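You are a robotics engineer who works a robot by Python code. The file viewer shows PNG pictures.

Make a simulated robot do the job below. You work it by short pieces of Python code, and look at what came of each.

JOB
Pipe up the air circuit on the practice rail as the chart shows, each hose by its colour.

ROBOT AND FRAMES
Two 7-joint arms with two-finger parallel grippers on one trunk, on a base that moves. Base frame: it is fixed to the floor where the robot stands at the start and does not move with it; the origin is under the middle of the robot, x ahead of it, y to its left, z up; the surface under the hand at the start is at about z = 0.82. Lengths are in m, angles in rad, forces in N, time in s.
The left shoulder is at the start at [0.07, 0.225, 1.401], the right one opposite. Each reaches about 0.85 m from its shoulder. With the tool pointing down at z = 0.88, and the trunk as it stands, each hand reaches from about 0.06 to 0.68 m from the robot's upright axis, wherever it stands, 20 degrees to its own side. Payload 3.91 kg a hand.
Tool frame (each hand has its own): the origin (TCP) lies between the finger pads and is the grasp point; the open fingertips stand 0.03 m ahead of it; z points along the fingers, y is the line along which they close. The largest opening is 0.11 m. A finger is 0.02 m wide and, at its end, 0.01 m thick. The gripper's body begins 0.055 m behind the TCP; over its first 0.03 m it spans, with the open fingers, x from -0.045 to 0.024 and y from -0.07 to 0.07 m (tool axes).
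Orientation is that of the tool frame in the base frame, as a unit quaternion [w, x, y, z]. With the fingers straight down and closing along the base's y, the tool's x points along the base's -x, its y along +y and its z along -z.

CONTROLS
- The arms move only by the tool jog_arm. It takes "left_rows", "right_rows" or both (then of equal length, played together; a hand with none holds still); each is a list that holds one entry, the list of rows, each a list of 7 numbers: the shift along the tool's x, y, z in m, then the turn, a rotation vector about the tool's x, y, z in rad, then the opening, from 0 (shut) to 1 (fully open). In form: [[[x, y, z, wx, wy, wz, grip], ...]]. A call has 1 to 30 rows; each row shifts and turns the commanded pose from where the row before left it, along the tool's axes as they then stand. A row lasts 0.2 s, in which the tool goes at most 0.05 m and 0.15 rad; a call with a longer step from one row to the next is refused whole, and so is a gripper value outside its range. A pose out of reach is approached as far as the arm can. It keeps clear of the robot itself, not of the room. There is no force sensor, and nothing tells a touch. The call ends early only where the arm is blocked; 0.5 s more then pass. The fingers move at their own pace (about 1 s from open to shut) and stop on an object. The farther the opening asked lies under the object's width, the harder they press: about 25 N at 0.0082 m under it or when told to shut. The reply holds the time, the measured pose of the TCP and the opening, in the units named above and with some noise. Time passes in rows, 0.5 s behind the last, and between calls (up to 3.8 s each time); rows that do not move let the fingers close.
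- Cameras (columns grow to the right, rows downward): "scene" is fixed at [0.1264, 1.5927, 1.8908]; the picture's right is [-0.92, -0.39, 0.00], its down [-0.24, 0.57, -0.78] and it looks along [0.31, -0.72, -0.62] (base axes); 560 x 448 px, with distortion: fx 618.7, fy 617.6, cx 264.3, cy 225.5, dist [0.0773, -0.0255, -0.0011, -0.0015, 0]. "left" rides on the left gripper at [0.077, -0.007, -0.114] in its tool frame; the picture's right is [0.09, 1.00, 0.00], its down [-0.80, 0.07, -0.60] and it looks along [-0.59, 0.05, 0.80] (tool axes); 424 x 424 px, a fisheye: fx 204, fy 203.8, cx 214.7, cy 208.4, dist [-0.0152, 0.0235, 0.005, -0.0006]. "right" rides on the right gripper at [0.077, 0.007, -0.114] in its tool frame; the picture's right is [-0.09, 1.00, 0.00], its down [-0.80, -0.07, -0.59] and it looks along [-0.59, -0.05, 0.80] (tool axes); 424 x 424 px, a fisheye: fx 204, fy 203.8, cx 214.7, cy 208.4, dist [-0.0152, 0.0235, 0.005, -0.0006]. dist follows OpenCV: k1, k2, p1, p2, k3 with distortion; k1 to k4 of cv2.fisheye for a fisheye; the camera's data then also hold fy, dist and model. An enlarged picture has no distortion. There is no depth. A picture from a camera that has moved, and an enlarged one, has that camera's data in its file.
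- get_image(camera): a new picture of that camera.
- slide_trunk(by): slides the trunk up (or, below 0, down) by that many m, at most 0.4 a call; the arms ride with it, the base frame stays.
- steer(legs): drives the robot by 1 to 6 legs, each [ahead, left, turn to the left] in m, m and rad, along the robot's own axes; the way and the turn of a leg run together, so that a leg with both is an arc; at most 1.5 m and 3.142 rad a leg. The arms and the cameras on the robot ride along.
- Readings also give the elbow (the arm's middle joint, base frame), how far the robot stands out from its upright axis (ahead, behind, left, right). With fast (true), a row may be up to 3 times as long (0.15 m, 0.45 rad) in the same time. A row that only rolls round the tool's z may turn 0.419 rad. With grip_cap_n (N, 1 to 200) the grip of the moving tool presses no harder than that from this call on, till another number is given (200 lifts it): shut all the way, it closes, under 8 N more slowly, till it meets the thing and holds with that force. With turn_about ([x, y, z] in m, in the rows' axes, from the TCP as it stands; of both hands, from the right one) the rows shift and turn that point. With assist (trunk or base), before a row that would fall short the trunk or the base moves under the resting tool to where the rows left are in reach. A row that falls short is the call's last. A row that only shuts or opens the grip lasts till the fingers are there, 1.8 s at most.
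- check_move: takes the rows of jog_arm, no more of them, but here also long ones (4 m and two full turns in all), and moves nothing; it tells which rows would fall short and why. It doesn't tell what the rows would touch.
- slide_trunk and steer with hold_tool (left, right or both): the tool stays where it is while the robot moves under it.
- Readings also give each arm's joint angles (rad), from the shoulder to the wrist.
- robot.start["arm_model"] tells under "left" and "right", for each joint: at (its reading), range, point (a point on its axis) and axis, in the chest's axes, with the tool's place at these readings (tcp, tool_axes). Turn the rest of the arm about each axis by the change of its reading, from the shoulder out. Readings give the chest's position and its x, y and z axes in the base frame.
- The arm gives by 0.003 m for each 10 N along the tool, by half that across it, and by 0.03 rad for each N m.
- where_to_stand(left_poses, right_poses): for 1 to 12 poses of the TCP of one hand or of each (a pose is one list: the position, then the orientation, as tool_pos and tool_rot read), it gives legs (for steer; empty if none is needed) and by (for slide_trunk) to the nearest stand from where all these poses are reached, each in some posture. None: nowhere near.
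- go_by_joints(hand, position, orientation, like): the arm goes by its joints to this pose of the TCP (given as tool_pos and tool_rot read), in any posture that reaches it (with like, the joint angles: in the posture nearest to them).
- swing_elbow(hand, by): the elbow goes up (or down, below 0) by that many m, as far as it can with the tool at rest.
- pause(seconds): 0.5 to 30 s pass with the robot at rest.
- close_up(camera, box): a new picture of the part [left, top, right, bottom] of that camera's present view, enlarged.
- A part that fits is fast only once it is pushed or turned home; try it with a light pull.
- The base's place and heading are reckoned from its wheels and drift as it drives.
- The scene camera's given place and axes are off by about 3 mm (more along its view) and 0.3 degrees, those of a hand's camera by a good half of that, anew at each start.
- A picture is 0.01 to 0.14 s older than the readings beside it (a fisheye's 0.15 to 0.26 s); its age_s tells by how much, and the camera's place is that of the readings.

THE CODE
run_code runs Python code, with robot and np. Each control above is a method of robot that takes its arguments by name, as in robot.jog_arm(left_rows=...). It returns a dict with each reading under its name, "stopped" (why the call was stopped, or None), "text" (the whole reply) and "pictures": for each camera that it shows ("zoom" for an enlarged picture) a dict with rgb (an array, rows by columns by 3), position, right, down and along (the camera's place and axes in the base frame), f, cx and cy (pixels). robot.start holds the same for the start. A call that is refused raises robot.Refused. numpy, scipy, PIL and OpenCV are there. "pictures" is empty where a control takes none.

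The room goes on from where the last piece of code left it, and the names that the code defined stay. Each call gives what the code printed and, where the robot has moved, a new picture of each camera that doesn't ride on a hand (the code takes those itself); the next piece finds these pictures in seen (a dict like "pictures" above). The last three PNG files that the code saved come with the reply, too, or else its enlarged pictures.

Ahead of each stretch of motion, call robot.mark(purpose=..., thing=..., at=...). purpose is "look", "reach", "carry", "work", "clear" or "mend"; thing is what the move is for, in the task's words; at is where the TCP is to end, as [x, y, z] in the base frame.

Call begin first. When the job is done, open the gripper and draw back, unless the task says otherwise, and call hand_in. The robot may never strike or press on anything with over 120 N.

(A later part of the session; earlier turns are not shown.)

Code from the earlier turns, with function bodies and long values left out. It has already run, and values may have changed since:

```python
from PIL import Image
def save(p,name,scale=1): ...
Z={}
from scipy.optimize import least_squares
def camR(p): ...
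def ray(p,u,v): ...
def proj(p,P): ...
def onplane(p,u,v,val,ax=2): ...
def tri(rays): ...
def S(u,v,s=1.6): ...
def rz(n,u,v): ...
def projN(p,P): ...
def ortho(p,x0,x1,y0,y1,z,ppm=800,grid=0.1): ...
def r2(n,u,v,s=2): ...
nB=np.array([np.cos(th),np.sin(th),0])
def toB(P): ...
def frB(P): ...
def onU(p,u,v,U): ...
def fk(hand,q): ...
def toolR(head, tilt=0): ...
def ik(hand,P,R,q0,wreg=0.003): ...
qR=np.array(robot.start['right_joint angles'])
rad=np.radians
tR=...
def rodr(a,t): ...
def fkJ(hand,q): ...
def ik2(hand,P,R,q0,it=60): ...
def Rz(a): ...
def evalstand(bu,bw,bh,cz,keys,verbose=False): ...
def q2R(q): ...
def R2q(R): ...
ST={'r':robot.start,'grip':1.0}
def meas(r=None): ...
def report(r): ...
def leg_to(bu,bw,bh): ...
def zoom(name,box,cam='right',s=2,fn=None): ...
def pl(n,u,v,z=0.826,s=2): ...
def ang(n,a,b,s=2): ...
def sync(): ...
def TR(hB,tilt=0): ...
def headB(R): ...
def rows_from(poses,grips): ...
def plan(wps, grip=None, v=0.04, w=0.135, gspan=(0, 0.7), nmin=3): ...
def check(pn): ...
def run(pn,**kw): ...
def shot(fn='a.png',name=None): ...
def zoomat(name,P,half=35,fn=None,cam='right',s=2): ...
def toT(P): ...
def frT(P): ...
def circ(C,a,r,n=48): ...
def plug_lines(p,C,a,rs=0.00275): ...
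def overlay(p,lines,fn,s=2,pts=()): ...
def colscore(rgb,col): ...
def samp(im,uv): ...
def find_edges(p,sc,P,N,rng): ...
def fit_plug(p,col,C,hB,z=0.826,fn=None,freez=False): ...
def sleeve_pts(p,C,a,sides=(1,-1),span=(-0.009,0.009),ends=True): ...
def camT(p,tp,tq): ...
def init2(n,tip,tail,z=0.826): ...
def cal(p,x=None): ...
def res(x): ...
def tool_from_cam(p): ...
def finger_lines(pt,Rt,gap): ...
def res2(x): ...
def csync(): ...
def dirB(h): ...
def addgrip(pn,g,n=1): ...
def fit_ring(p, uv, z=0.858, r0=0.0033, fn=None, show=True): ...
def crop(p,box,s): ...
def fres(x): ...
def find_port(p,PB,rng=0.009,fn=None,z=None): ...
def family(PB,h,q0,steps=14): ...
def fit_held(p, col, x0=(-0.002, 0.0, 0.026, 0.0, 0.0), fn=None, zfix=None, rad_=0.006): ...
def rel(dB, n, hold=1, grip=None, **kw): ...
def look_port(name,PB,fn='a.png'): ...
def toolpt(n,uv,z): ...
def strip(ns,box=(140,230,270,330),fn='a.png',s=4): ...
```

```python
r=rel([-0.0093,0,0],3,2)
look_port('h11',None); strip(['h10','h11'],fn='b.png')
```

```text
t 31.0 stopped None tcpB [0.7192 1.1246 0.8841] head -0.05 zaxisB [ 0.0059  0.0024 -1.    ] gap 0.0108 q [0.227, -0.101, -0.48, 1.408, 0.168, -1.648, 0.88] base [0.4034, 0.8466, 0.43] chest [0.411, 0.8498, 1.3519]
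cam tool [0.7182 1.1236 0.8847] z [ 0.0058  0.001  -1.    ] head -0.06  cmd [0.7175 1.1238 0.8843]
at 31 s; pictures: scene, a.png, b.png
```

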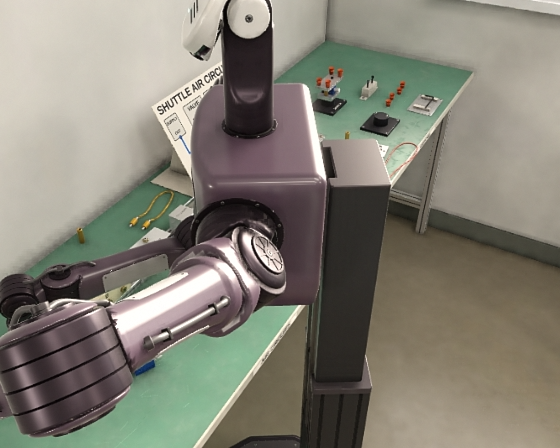

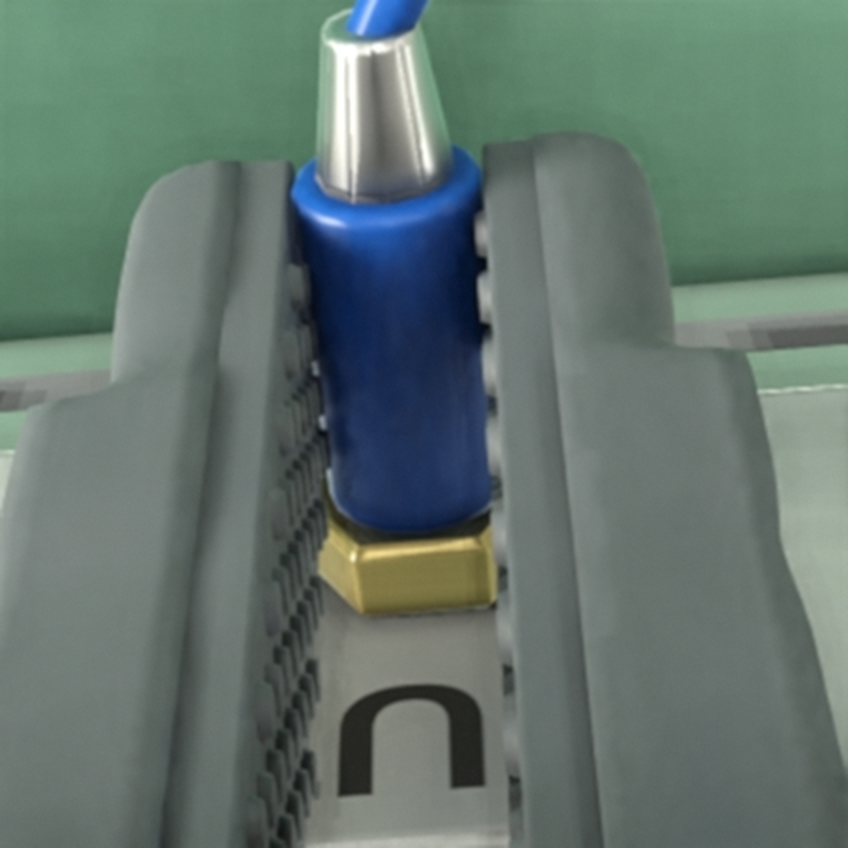

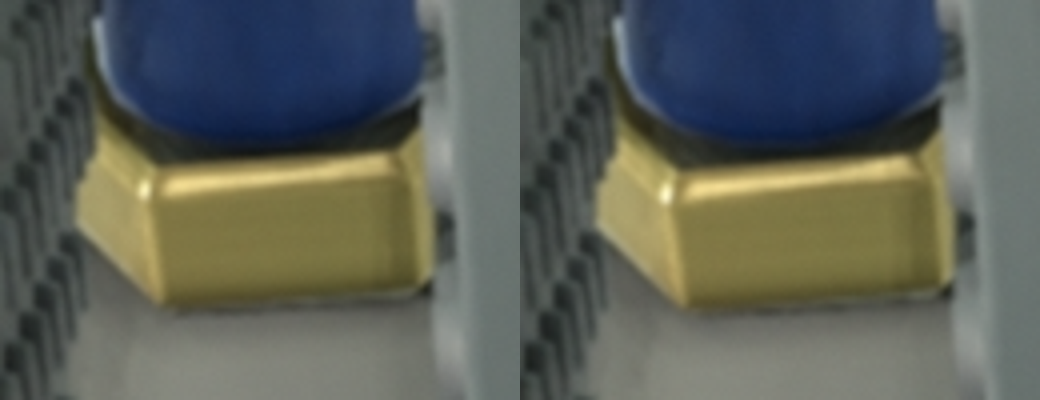

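```python
L2=robot.get_image(camera='left')['pictures']['left']; save(L2,'a.png',2); Z['v11']=shot('b.png')
print('b2 tail from v5',toB(onplane(cal(Z['v5']),*S(14,306,2),0.826)))
def evalq(bu,bw,bh,cz,keys):
    out={}
    for k in keys:
        u,w,z,h=tR[k]; P=Rz(-rad(bh))@np.array([u-bu,w-bw,z-cz])-[0.004,0,0]
        q,e,m,ps=ik2('right',P,toolR(rad(h-bh)),qR,40); out[k]='%.2f/%.2f'%(m if e<2e-3 else -e,q[1])
    return out
for bu,bw,bh in [(0.27,0.76,20),(0.27,0.78,15),(0.27,0.80,15),(0.27,0.80,20),(0.25,0.80,20),(0.25,0.78,25),(0.27,0.82,10)]:
    print(bu,bw,bh,evalq(bu,bw,bh,1.352,['P','b2','y2b','IN','y1','REAR','r','r2','FRONT']))
```

```text
b2 tail from v5 [0.6288 0.7983 0.826 ]
code9:19: RuntimeWarning: divide by zero encountered in scalar divide
  dq*=min(1,0.3/np.abs(dq).max()); q=np.clip(q+dq,lo,hi)
0.27 0.76 20 {'P': '0.20/-0.20', 'b2': '0.40/0.11', 'y2b': '0.56/0.20', 'IN': '0.32/0.05', 'y1': '0.56/0.47', 'REAR': '0.32/-0.00', 'r': '0.41/0.06', 'r2': '0.40/0.06', 'FRONT': '0.32/-0.03'}
0.27 0.78 15 {'P': '0.17/-0.23', 'b2': '0.40/0.10', 'y2b': '0.60/0.20', 'IN': '0.32/0.04', 'y1': '0.59/0.50', 'REAR': '0.32/0.01', 'r': '0.41/0.06', 'r2': '0.41/0.08', 'FRONT': '0.32/-0.00'}
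0.27 0.8 15 {'P': '0.21/-0.19', 'b2': '0.41/0.11', 'y2b': '0.60/0.22', 'IN': '0.32/0.04', 'y1': '0.63/0.58', 'REAR': '0.32/0.00', 'r': '0.42/0.11', 'r2': '0.42/0.13', 'FRONT': '0.32/0.01'}
0.27 0.8 20 {'P': '0.27/-0.13', 'b2': '0.42/0.12', 'y2b': '0.55/0.24', 'IN': '0.32/0.05', 'y1': '0.64/0.62', 'REAR': '0.32/-0.02', 'r': '0.43/0.16', 'r2': '0.43/0.17', 'FRONT': '0.32/-0.00'}
0.25 0.8 20 {'P': '0.25/-0.15', 'b2': '0.41/0.10', 'y2b': '0.60/0.28', 'IN': '0.32/0.04', 'y1': '0.59/0.68', 'REAR': '0.32/-0.01', 'r': '0.43/0.15', 'r2': '0.44/0.17', 'FRONT': '0.32/0.03'}
0.25 0.78 25 {'P': '0.28/-0.12', 'b2': '0.41/0.10', 'y2b': '0.56/0.27', 'IN': '0.32/0.05', 'y1': '0.64/0.63', 'REAR': '0.32/-0.02', 'r': '0.43/0.15', 'r2': '-0.04/0.16', 'FRONT': '0.32/-0.00'}
0.27 0.82 10 {'P': '0.19/-0.21', 'b2': '0.40/0.10', 'y2b': '0.61/0.21', 'IN': '0.32/0.03', 'y1': '0.54/0.64', 'REAR': '0.32/0.01', 'r': '0.43/0.15', 'r2': '0.43/0.15', 'FRONT': '0.33/0.05'}
at 31 s; pictures: a.png, b.png
```

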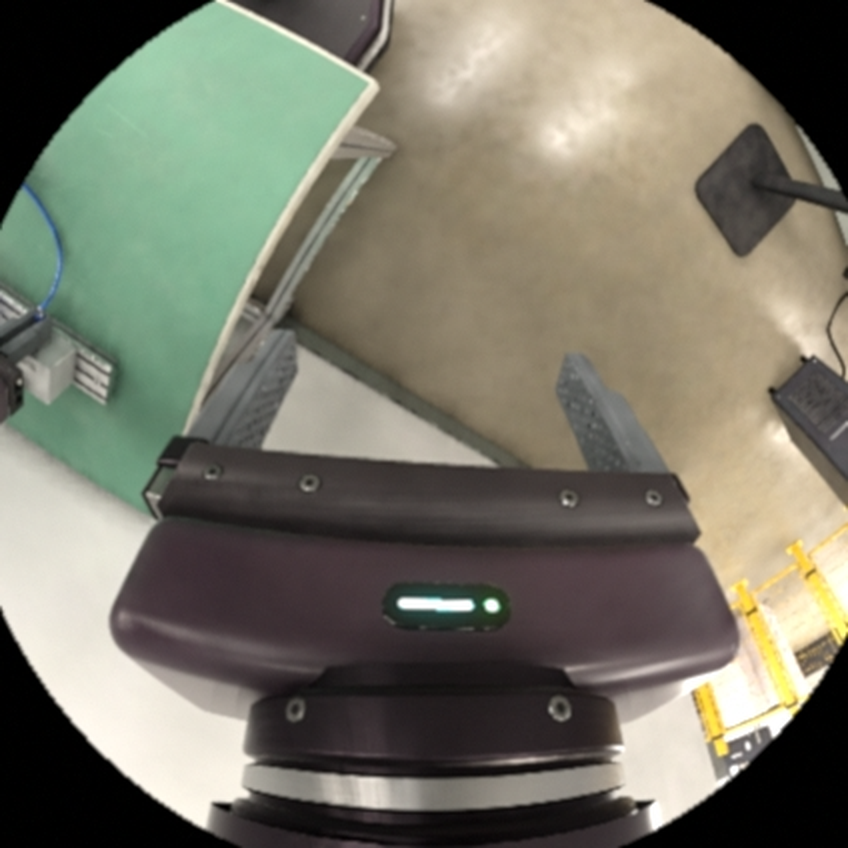

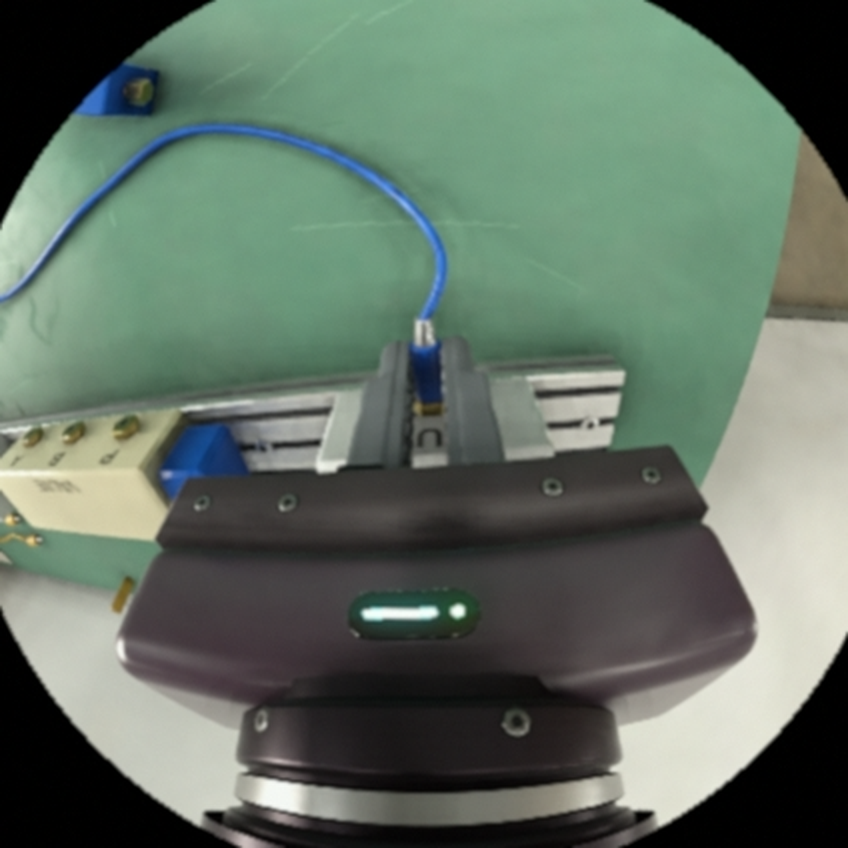

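```python
def release(to,hB=0,g=0.27,via=None):
    b=toB(ST['p'])
    g0=ST['grip']; ST['grip']=g
    pn=plan([(b+[-0.001,0,0.022],ST['h'])]+(via or [])+[(to,hB)],v=0.035); ST['grip']=g0
    pn['rows'].insert(0,[0,0,0,0,0,0,g]); pn['poses'].insert(0,(ST['p'],ST['R'])); pn['grips'].insert(0,g)
    return pn
ST['h']=0
robot.mark(purpose='clear',thing='blue hose, first plug',at=[float(v) for v in frB([0.675,1.10,0.96])])
pn=release([0.675,1.10,0.96]); r=run(pn)
zoomat('chkSUP',frB([0.725,1.124,0.859]),30,'b.png')
robot.mark(purpose='reach',thing='blue hose, second plug',at=[float(v) for v in frB([0.63,0.78,0.852])])
r=robot.steer(legs=[leg_to(0.275,0.82,21)]); report(r)
r=robot.pause(seconds=1.0); ST['r']=r; pt,Rt=csync(); Z['v12']=shot('a.png')
```

```text
t 33.4 stopped None tcpB [0.675  1.1005 0.9621] head -0.16 zaxisB [-0.0017 -0.0041 -1.    ] gap 0.0302 q [0.157, -0.026, -0.578, 1.744, 0.199, -1.895, 0.946] base [0.4031, 0.8466, 0.43] chest [0.4098, 0.8498, 1.3534]
err tool [ 0.      0.0005 -0.0021] rot [0.0041 0.0017 0.0028]
t 35.1 stopped None tcpB [0.6902 0.9503 0.9623] head -11.12 zaxisB [-0.0059  0.0042 -1.    ] gap 0.0302 q [0.155, -0.031, -0.571, 1.744, 0.199, -1.894, 0.939] base [0.3814, 0.7796, 0.24] chest [0.3827, 0.7795, 1.3529]
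cam tool B [0.6913 0.9527 0.9629] head -11.06 z [-0.0064  0.0025 -1.    ]
at 36 s; pictures: scene, b.png, a.png
```

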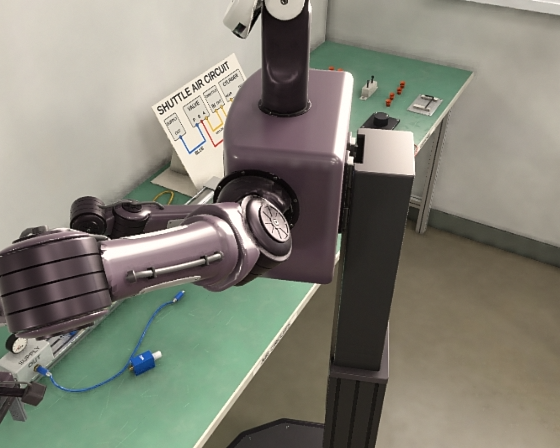

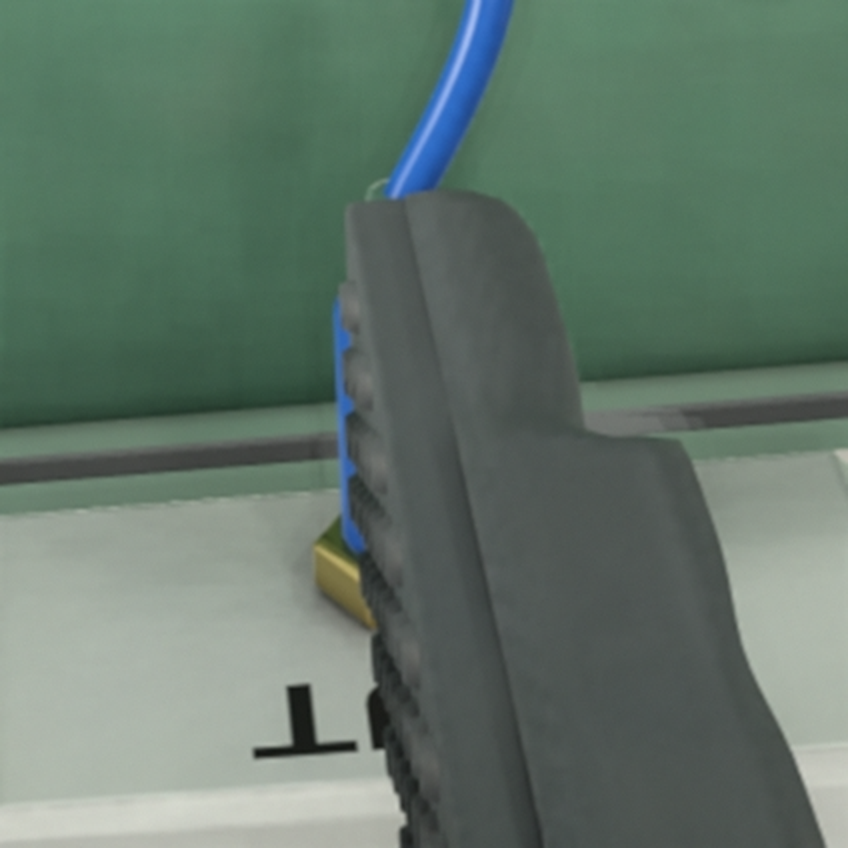

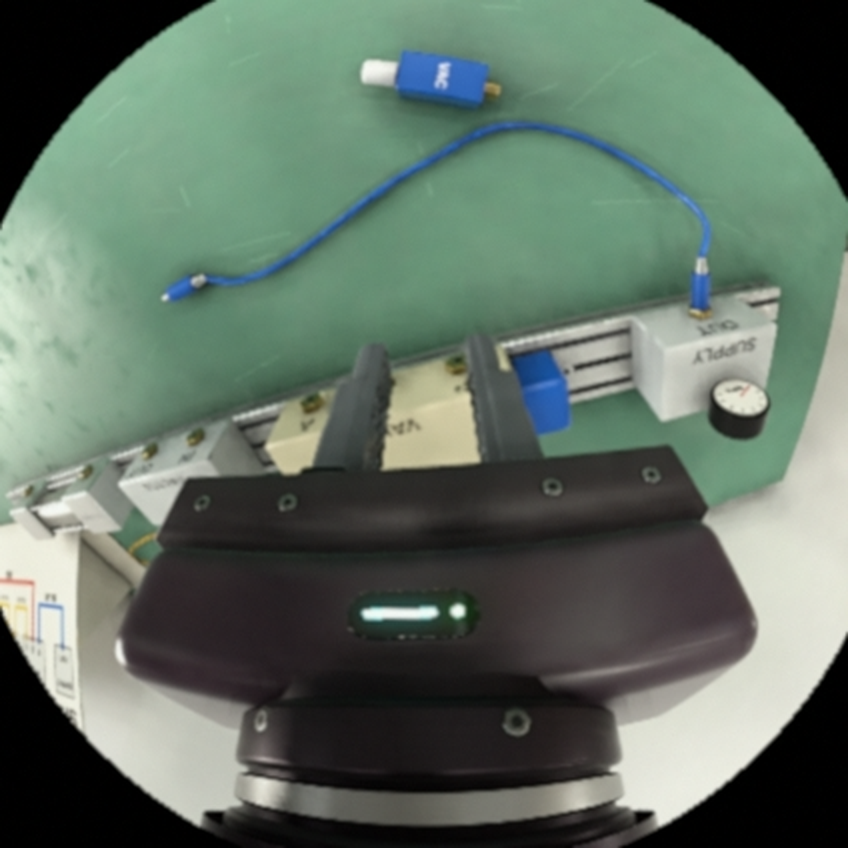

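```python
zoom('b2a',[62,112,122,172],fn='a.png'); zoom('v12P',[205,160,255,210],fn='b.png'); zoom('v12A',[60,160,170,270],fn='c.png')
```

```text
at 36 s; pictures: a.png, b.png, c.png
```

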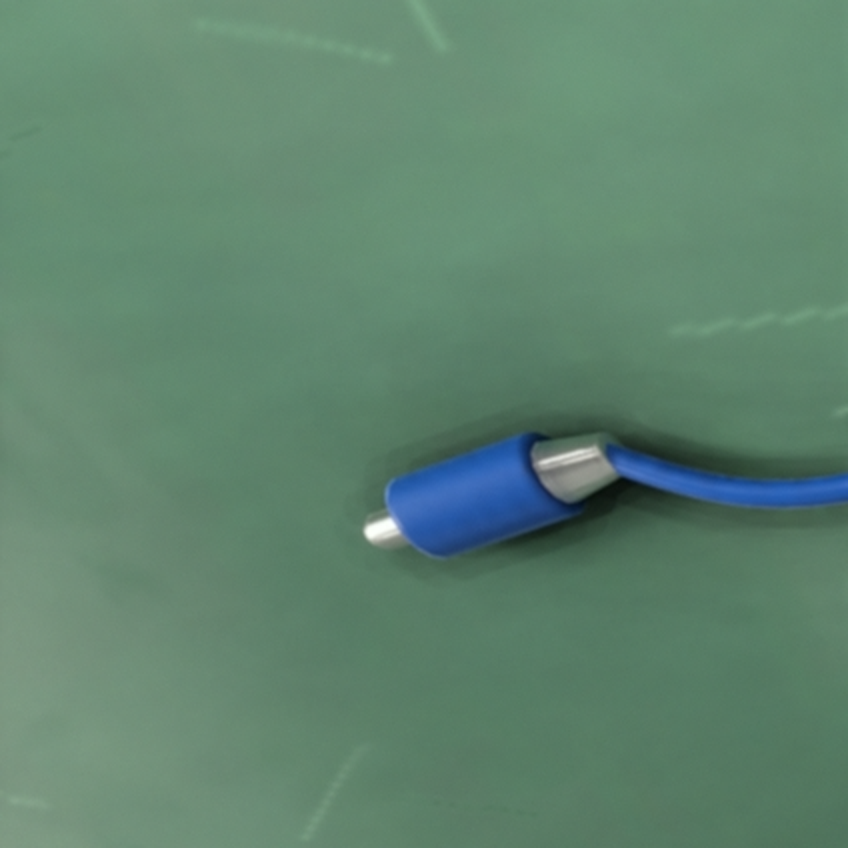

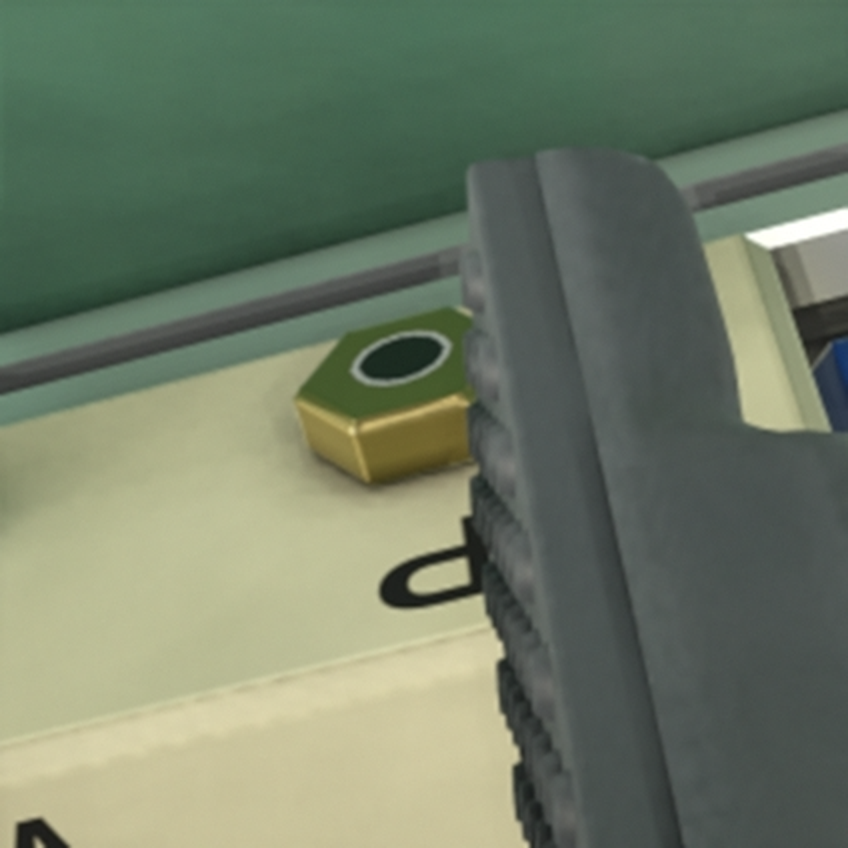

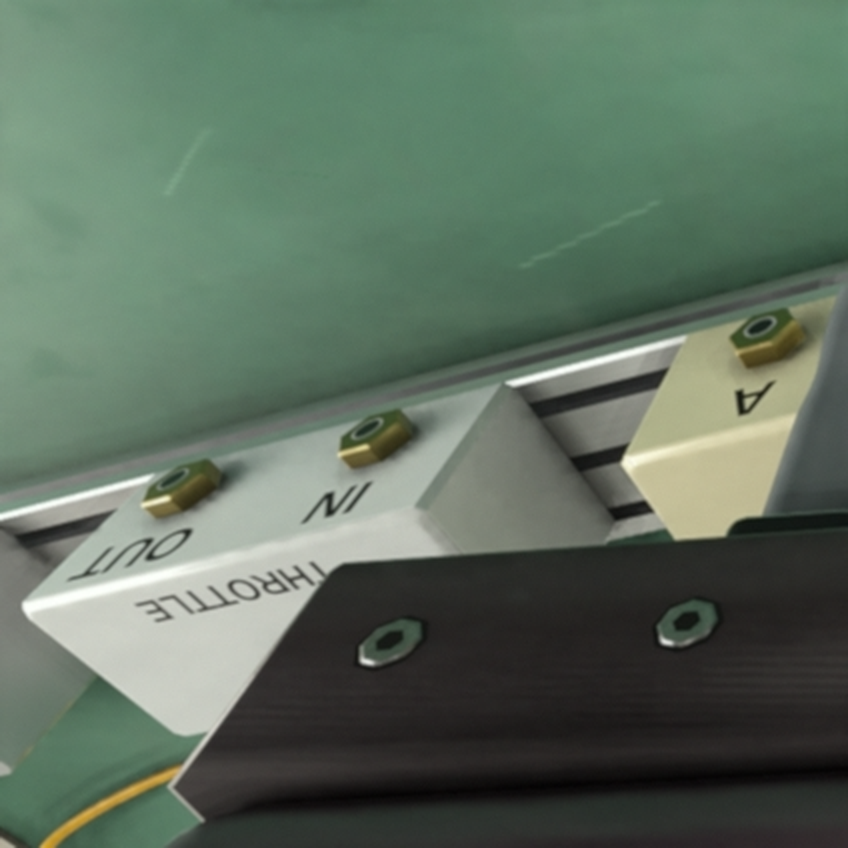

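```python
ZP=0.859
PT={}
p=cal(Z['v12P']); uv,rr=fit_ring(p,S(402,358,2),z=ZP,r0=0.0036); PT['P']=toB(onplane(p,*uv,ZP))
p=cal(Z['v12A'])
for k,uv in dict(A=(760,326),IN=(367,429),OUT=(174,479)).items(): PT[k]=toB(onplane(p,*S(*uv,2),ZP)); print(k,PT[k])
def initc(n,tip,tail,z=0.826):
    p=cal(Z[n]); a=toB(onplane(p,*S(*tip,2),z)); b=toB(onplane(p,*S(*tail,2),z)); d=(a-b)/np.linalg.norm(a-b); print('len',np.linalg.norm(a-b))
    return (a+b)/2,np.degrees(np.arctan2(d[1],d[0]))
C,h=initc('b2a',(372,533),(614,455)); print(C,h); C,h=fit_plug(cal(Z['b2a']),'blue',C,h,fn='a.png')
ST['h']=-11
g=C-0.002*dirB(h); g[2]=0.892
pn=plan([(g,h)]); check(pn)
```

```text
ring B [0.7339 0.9592 0.859 ] r 0.00363 rms 0.13
A [0.734  0.8585 0.859 ]
IN [0.7346 0.7492 0.859 ]
OUT [0.7348 0.69   0.859 ]
len 0.04335565855341905
[0.6342 0.7872 0.826 ] -90.74533151666168
plug B [0.634  0.7867 0.826 ] head -89.44 rms 1.37
12 rows; max step 0.0177 0.129
every row is in reach
at 36 s; pictures: scene, a.png
```

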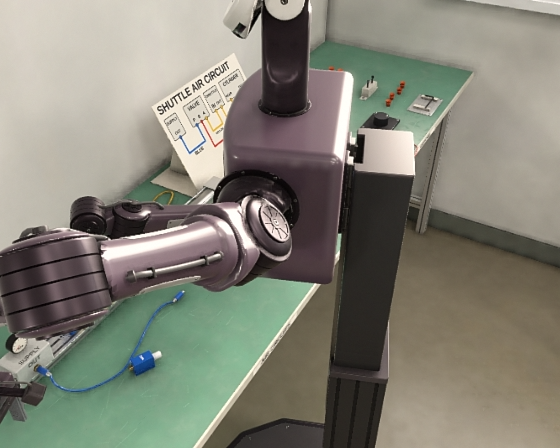

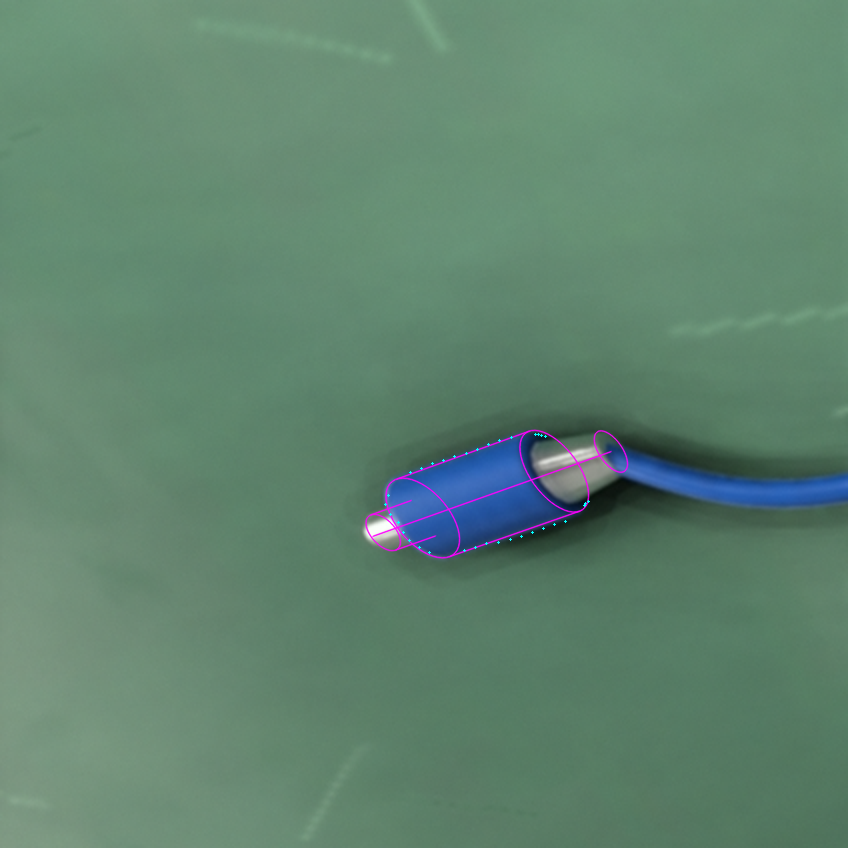

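```python
def hover_fit(name,col,C,h,fn='a.png'):
    pt,Rt=csync(); z=zoomat(name,frB(C),35); p=cal(z)
    sc=colscore(p['rgb'],col); best=None
    for du in np.arange(-0.008,0.0081,0.001):
        for dw in np.arange(-0.008,0.0081,0.001):
            for dh in (-8,-4,0,4,8):
                Cc=frB(np.array(C)+[du,dw,0]); a=frB(dirB(h+dh)); P,N=sleeve_pts(p,Cc,a)
                v=(samp(sc,projN(p,P-0.0012*N)[None])-samp(sc,projN(p,P+0.0012*N)[None])).sum()
                if best is None or v>best[0]: best=(v,du,dw,dh)
    C2,h2=fit_plug(p,col,np.array(C)+[best[1],best[2],0],h+best[3],fn=fn); print('in tool',Rt.T@(frB(C2)-pt))
    return C2,h2
robot.mark(purpose='reach',thing='blue hose, second plug',at=[float(v) for v in frB([g[0],g[1],0.852])])
r=run(addgrip(pn,ST['grip'],2))
C,h=hover_fit('b2b','blue',C,h); shot('b.png');
```

```text
t 39.0 stopped None tcpB [0.6328 0.7871 0.8905] head -89.35 zaxisB [-0.0032  0.0054 -1.    ] gap 0.0302 q [-0.297, 0.257, -0.492, 2.042, 0.766, -1.684, 1.707] base [0.3814, 0.7799, 0.24] chest [0.3826, 0.7792, 1.3519]
err tool [-0.0016 -0.0013  0.0015] rot [ 0.0032  0.0055 -0.0015]
cam tool B [0.6343 0.7866 0.8908] head -89.28 z [-0.0028  0.004  -1.    ]
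plug B [0.6338 0.7872 0.826 ] head -89.92 rms 1.32
in tool [ 0.0003 -0.0003  0.0648]
at 39 s; pictures: scene, a.png, b.png
```

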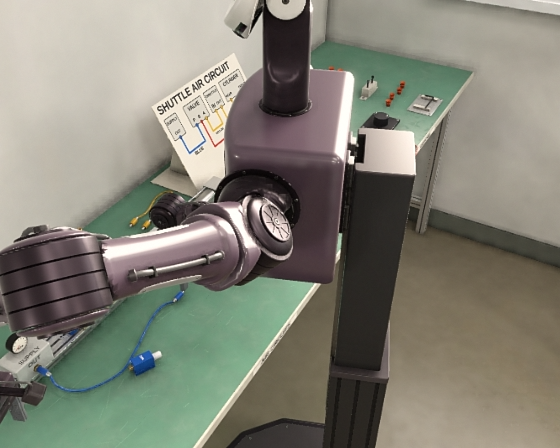

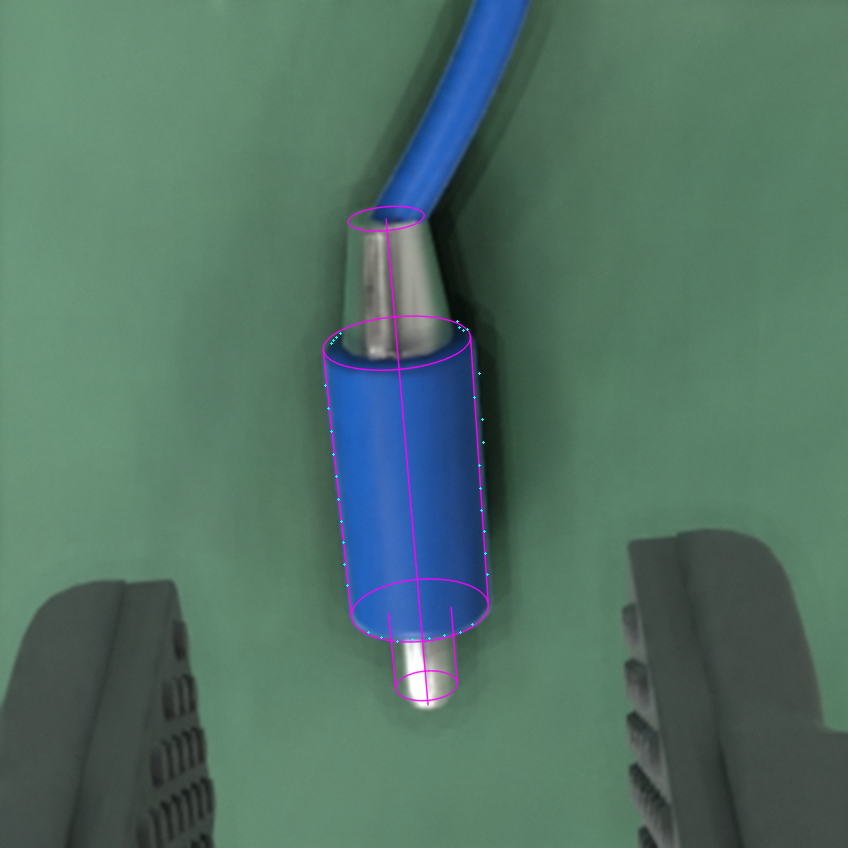

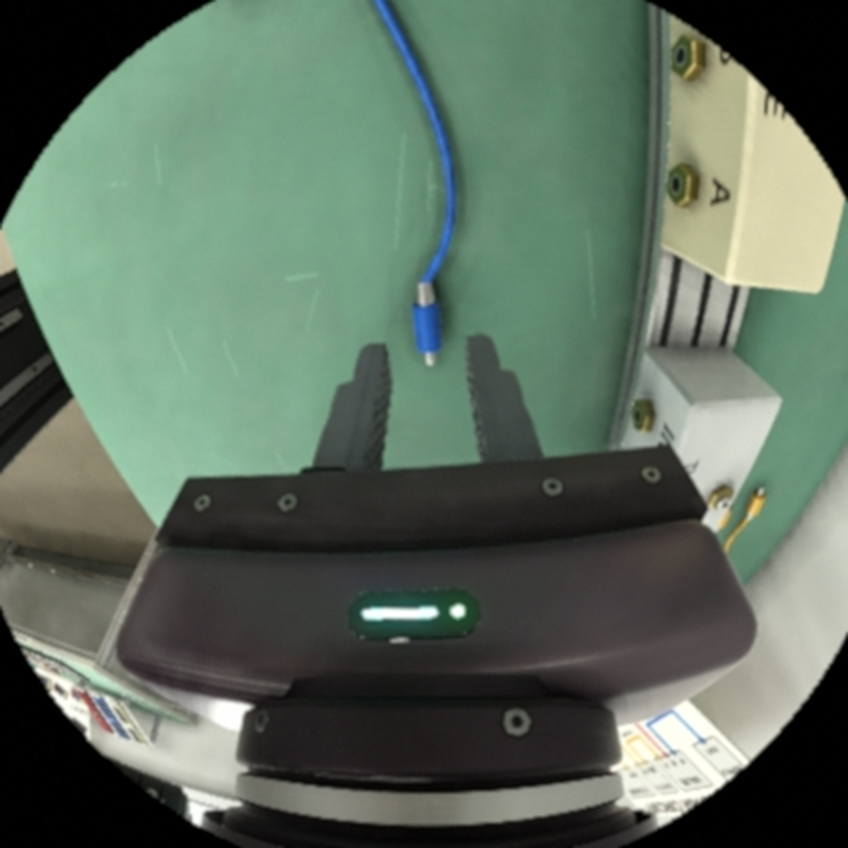

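```python
def grasp(C,h,col,name,zt=0.852):
    g=np.array(C)-0.002*dirB(h); g[2]=zt
    h=h+360*np.round((ST['h']-h)/360)
    pn=plan([(g,h)],v=0.015); addgrip(pn,ST['grip']); addgrip(pn,0.0)
    r=run(pn); pt,Rt=csync(); zz=(toB(pt)[2]+r['right_tool_pos'][2])/2-0.826
    zoomat(name,pt+Rt@[0,0,0.025],35); print('plug depth in tool',zz)
    return held(name,col,zz,'a.png')
def held(name,col,zz,fn=None):
    p=Z[name]; pt_,Rt_=tool_from_cam(p); p=cal(p); sc=colscore(p['rgb'],col); x=np.array([-0.002,0.0])
    un=lambda x:(pt_+Rt_@np.array([x[0],x[1],zz]),-Rt_[:,0])
    def pts(x):
        P,N=sleeve_pts(p,*un(x)); return P[20:],N[20:]
    for rng in (25,12,6,3,3):
        E,n,g=find_edges(p,sc,*pts(x),rng); w=g>0.3*np.median(g)
        s=least_squares(lambda x:np.r_[(((projN(p,pts(x)[0])-E)*n).sum(1))[w],x[1]/0.0003],x,loss='soft_l1',f_scale=2,x_scale=1e-3); x=s.x
    print('held',x,zz,'res',s.fun.round(1))
    if fn: overlay(p,plug_lines(p,*un(x)),fn,pts=E[w])
    return np.array([x[0],x[1],zz])
print('reference'); held('h5','blue',0.026)
HP=grasp(C,h,'blue','b2g')
```

```text
reference
held [-0.002  0.   ] 0.026 res [1.8 2.3 1.8 1.6 1.3 1.8 2.1 2.1 1.7 1.7 1.7 1.9 1.2 1.7 1.7 1.7 0. ]
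t 41.0 stopped None tcpB [0.6329 0.7897 0.8513] head -90.25 zaxisB [ 0.003  -0.0026 -1.    ] gap 0.011 q [-0.321, 0.157, -0.447, 1.922, 0.761, -1.559, 1.649] base [0.3814, 0.7799, 0.24] chest [0.3826, 0.7793, 1.3519]
err tool [ 0.0005 -0.001   0.0007] rot [-0.003  -0.0026  0.0057]
cam tool B [0.6346 0.79   0.8517] head -90.24 z [ 0.0016 -0.0022 -1.    ]
plug depth in tool 0.0254788979761843
held [-0.0021 -0.0001] 0.0254788979761843 res [ 2.6  1.8 -0.2  0.8  0.8  0.5  1.7  1.7  0.8  0.6  1.3  1.3 -0.1  0.4  1.9  2.4 -0.2]
at 41 s; pictures: scene, a.png
```

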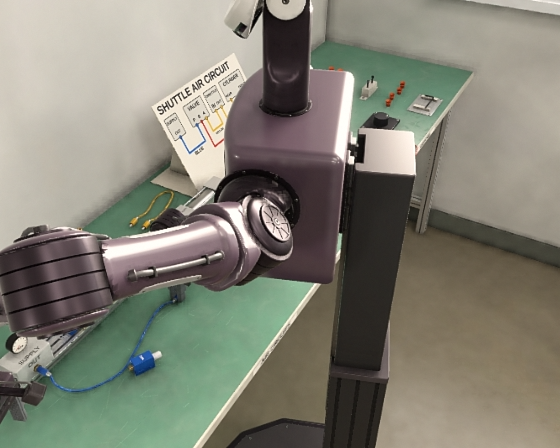

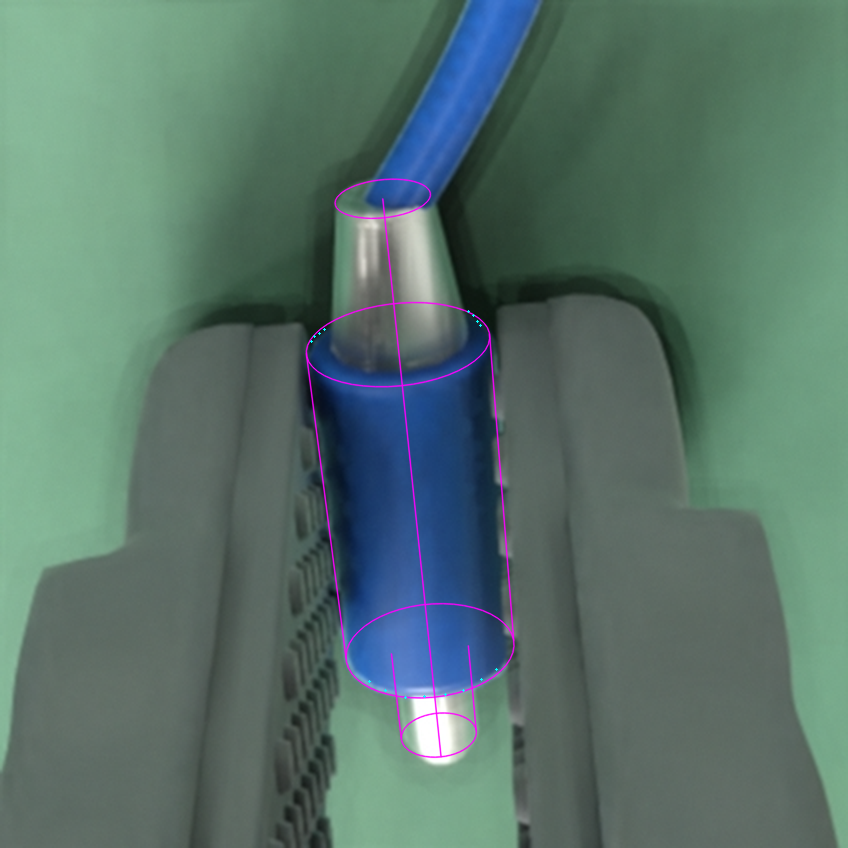

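```python
def prepose(k,HP,gap=0.009):
    return np.array([PT[k][0]-(0.0215-HP[0])-gap,PT[k][1]-HP[1],ZP+HP[2]])
def markat(pur,thing,PB): robot.mark(purpose=pur,thing=thing,at=[float(v) for v in frB(PB)])
pp=prepose('P',HP); b=toB(ST['p'])
markat('carry','blue hose, second plug, to VALVE P',pp)
pn=plan([(b+[0,0.003,0.03],ST['h']),([0.668,0.90,0.925],-30),(pp+[-0.012,0,0.004],0),(pp,0)],v=0.035); check(pn)
```

```text
15 rows; max step 0.0272 0.13
every row is in reach
at 41 s; pictures: scene
```

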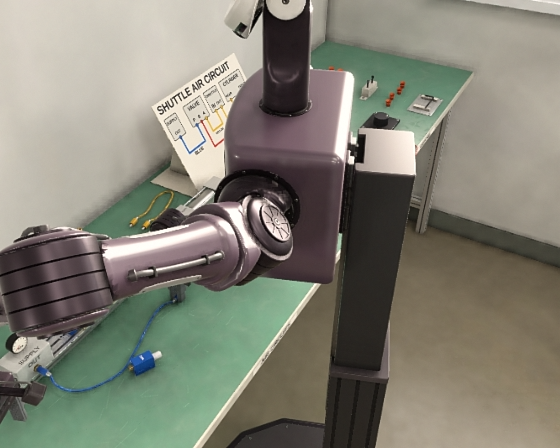

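```python
WS=dict(SUP=1.1198,P=0.9546,B=0.9046,A=0.8546,IN=0.7463,OUT=0.6872,REAR=0.5741,FRONT=0.4138)
def align(k,name,col,HP,others=()):
    pt,Rt=csync(); rd=toB(ST['r']['right_tool_pos'])
    z=zoomat(name,pt+Rt@[-0.012,0,0.025],35); p=cal(z)
    HP2=held(name,col,HP[2])
    Pp,uv,rr=find_port(p,[PT[k][0],PT[k][1],ZP],rng=0.006)
    cz_=toB(p['position'])[2]; zs=[ZP+(cz_-ZP)*(1-0.00359/rr)]; print('z ring %.4f'%zs[0])
    for o in others:
        guess=Pp+[0,WS[o]-WS[k],0]; zoomat(name+o,frB(guess),25); Po,_,ro=find_port(cal(Z[name+o]),guess,rng=0.004)
        zo=ZP+(cz_-ZP)*(1-abs(WS[o]-WS[k])/np.linalg.norm(Po-Pp)); print('z from',o,'%.4f'%zo,'rail heading %.2f'%np.degrees(np.arctan(-(Po-Pp)[0]/(Po-Pp)[1])))
        if abs(ro-0.0036)<0.0002: zs.append(zo)
    zp=np.mean(zs+[ZP+toB(pt)[2]-(toB(pt)[2]+rd[2])/2]); Pp=toB(onplane(p,*uv,zp))
    tip=toB(pt+Rt@(HP2+[-0.0215,0,0])); print('port',Pp,'tip',tip,'diff',Pp-tip)
    overlay(p,plug_lines(p,pt+Rt@HP2,-Rt[:,0])+[circ(frB(Pp),nB,0.0036)],'a.png')
    return Pp-tip
r=run(addgrip(pn,0.0,4)); shot('b.png')
dd=align('P','p2','blue',HP,['B','A'])
```

```text
t 44.9 stopped None tcpB [0.6997 0.9606 0.885 ] head 0.18 zaxisB [-0.0021  0.0019 -1.    ] gap 0.011 q [0.133, -0.066, -0.531, 1.527, 0.136, -1.672, 0.761] base [0.3814, 0.7799, 0.24] chest [0.3839, 0.7815, 1.3524]
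err tool [ 0.0015  0.0013 -0.0005] rot [-0.0019  0.0021 -0.0032]
cam tool B [0.6984 0.9615 0.8843] head 0.08 z [-0.0031  0.     -1.    ]
held [-0.0021 -0.    ] 0.0254788979761843 res [ 2.5  2.5  2.6  2.6  2.6  2.6  2.6  2.4  2.3  2.3  2.3  2.3  2.   2.2  2.   2.5 -0. ]
ring B [0.7318 0.9598 0.859 ] r 0.00359 rms 0.16
z ring 0.8590
ring B [0.7322 0.9097 0.859 ] r 0.00359 rms 0.21
z from B 0.8593 rail heading 0.39
ring B [0.7323 0.8593 0.859 ] r 0.00359 rms 0.16
z from A 0.8596 rail heading 0.28
port [0.7317 0.9598 0.8592] tip [0.7219 0.9615 0.8587] diff [ 0.0098 -0.0017  0.0004]
at 45 s; pictures: scene, b.png, a.png
```

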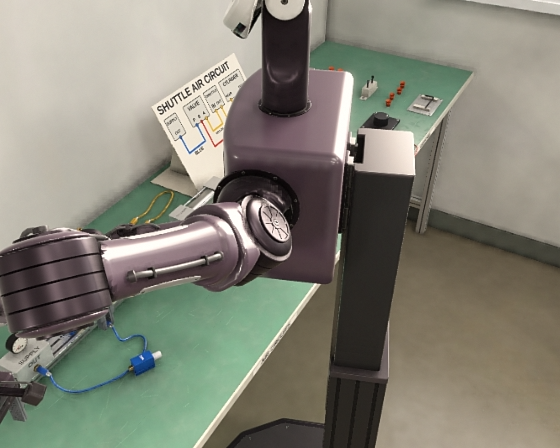

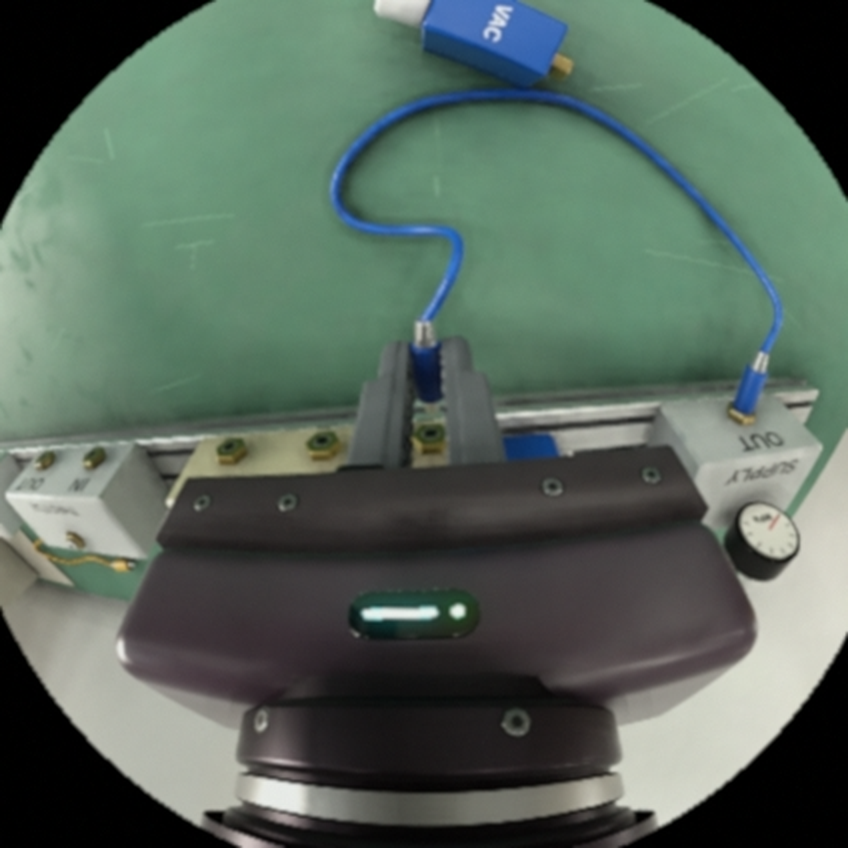

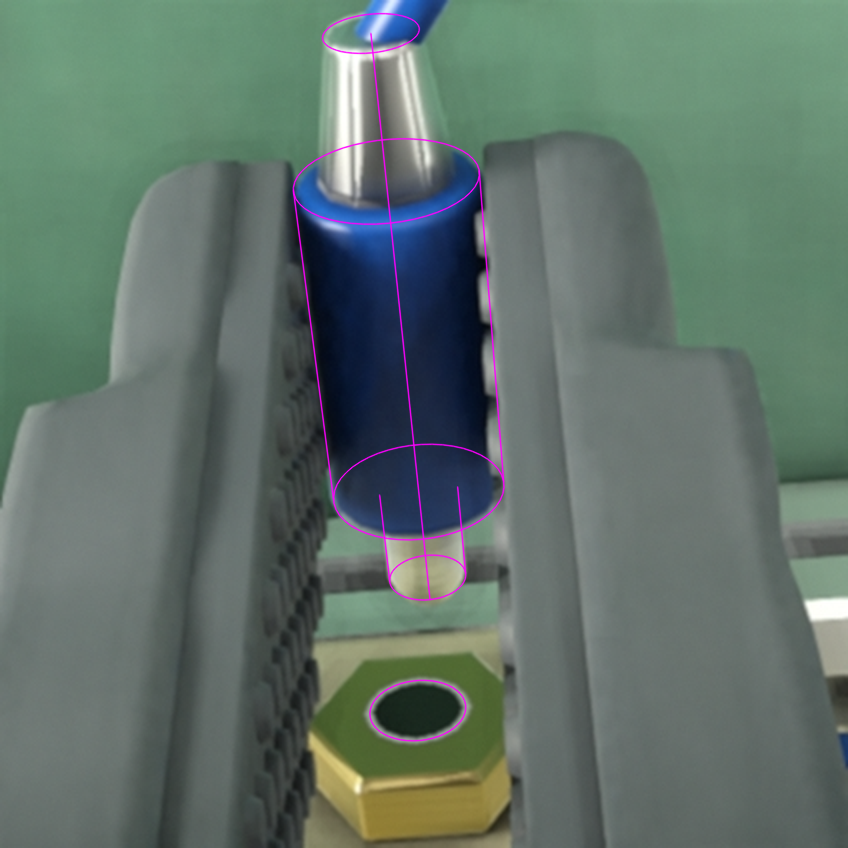

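```python
def push(dd,name,over=0.007):
    g=ST['grip']; steps=[np.array([dd[0]*0.3,dd[1]*0.6,dd[2]*0.6]),np.array([dd[0]*0.3,dd[1]*0.4,dd[2]*0.4])]
    rest=dd[0]*0.4+0.0096+over; n=int(np.ceil(rest/0.003)); steps+=[np.array([rest/n,0,0])]*n
    rows=[[*map(float,ST['R'].T@frB(s_)),0,0,0,g] for s_ in steps]+[[0,0,0,0,0,0,g]]*2
    r=robot.jog_arm(right_rows=[rows]); ST['p']=ST['p']+frB(np.sum(steps,0)); report(r)
    look_port(name,None); return r
markat('work','blue hose, second plug, into VALVE P',toB(ST['p'])+dd+[0.0096,0,0])
r=push(dd,'p3'); strip(['h10','p3'],fn='b.png')
```

```text
t 47.2 stopped None tcpB [0.7198 0.9579 0.8849] head 0.30 zaxisB [-0.018  -0.0012 -0.9998] gap 0.011 q [0.176, -0.093, -0.466, 1.466, 0.117, -1.674, 0.717] base [0.3813, 0.7799, 0.24] chest [0.3816, 0.7818, 1.3519]
cam tool [0.7183 0.9577 0.8862] z [-0.0177 -0.0012 -0.9998] head 0.35  cmd [0.7248 0.9598 0.8847]
at 47 s; pictures: scene, a.png, b.png
```

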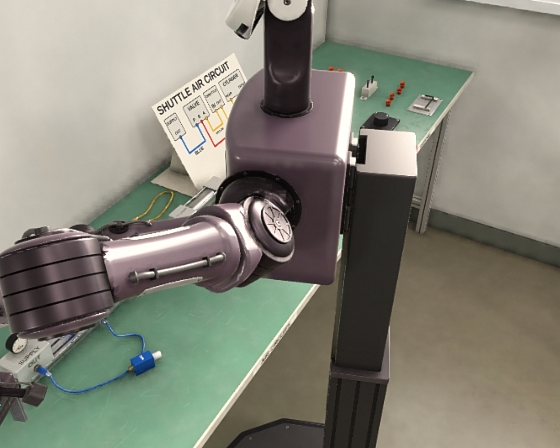

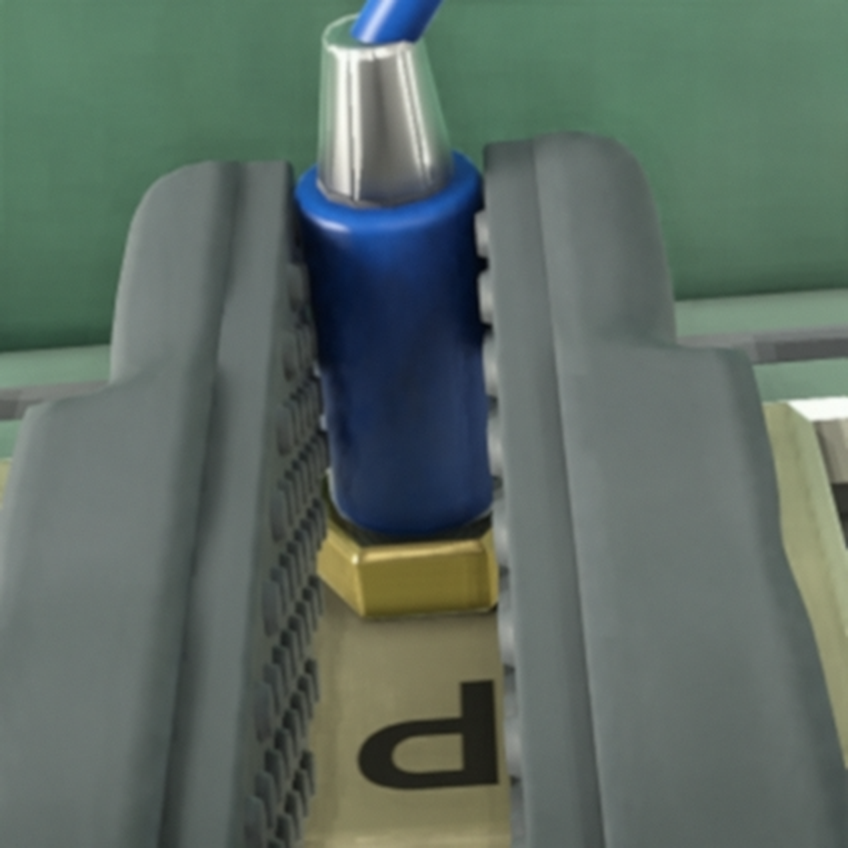

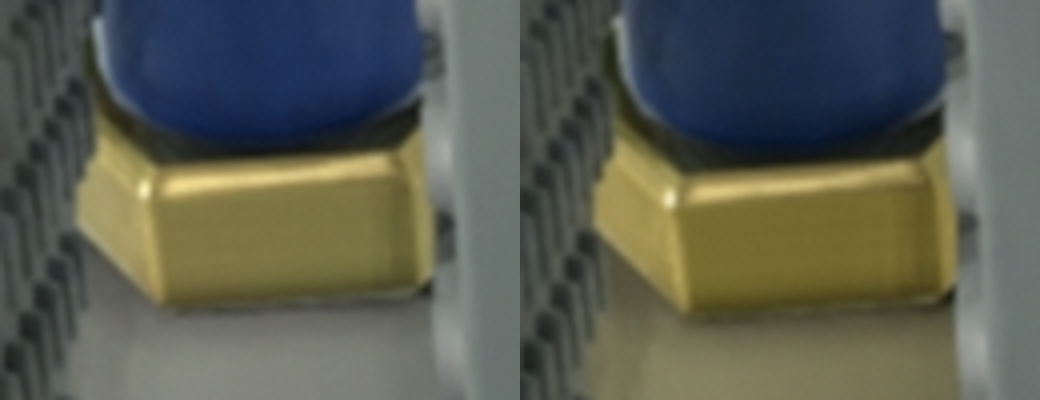

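```python
r=rel([-0.009,0,0],3,2); look_port('p4',None,None); strip(['p3','p4'],fn='b.png')
for n,u1,u2 in [('near',(320,548),(398,457)),('far',(196,518),(276,429))]:
    a=toB(onplane(Z['y2'],*S(*u1),0.826)); b=toB(onplane(Z['y2'],*S(*u2),0.826)); print(n,(a+b)/2,np.degrees(np.arctan2(*(a-b)[1::-1])))
print(initc('v3IN',(648,700),(552,720)),initc('v3IN',(729,762),(640,778)))
```

```text
t 48.4 stopped None tcpB [0.7193 0.958  0.8846] head 0.07 zaxisB [ 0.0021 -0.0019 -1.    ] gap 0.011 q [0.168, -0.073, -0.499, 1.491, 0.127, -1.667, 0.738] base [0.3817, 0.7798, 0.24] chest [0.3856, 0.7809, 1.3531]
cam tool [0.7174 0.9596 0.8853] z [ 0.0022 -0.0035 -1.    ] head 0.27  cmd [0.7158 0.9598 0.8847]
near [0.8808 0.6045 0.826 ] 99.31409708488076
far [0.9184 0.6115 0.826 ] 98.9552558856362
len 0.04550764181504281
len 0.043162418054099955
(array([0.8775, 0.5999, 0.826 ]), np.float64(98.82617410122111)) (array([0.9155, 0.607 , 0.826 ]), np.float64(97.87781129954243))
at 48 s; pictures: scene, b.png
```

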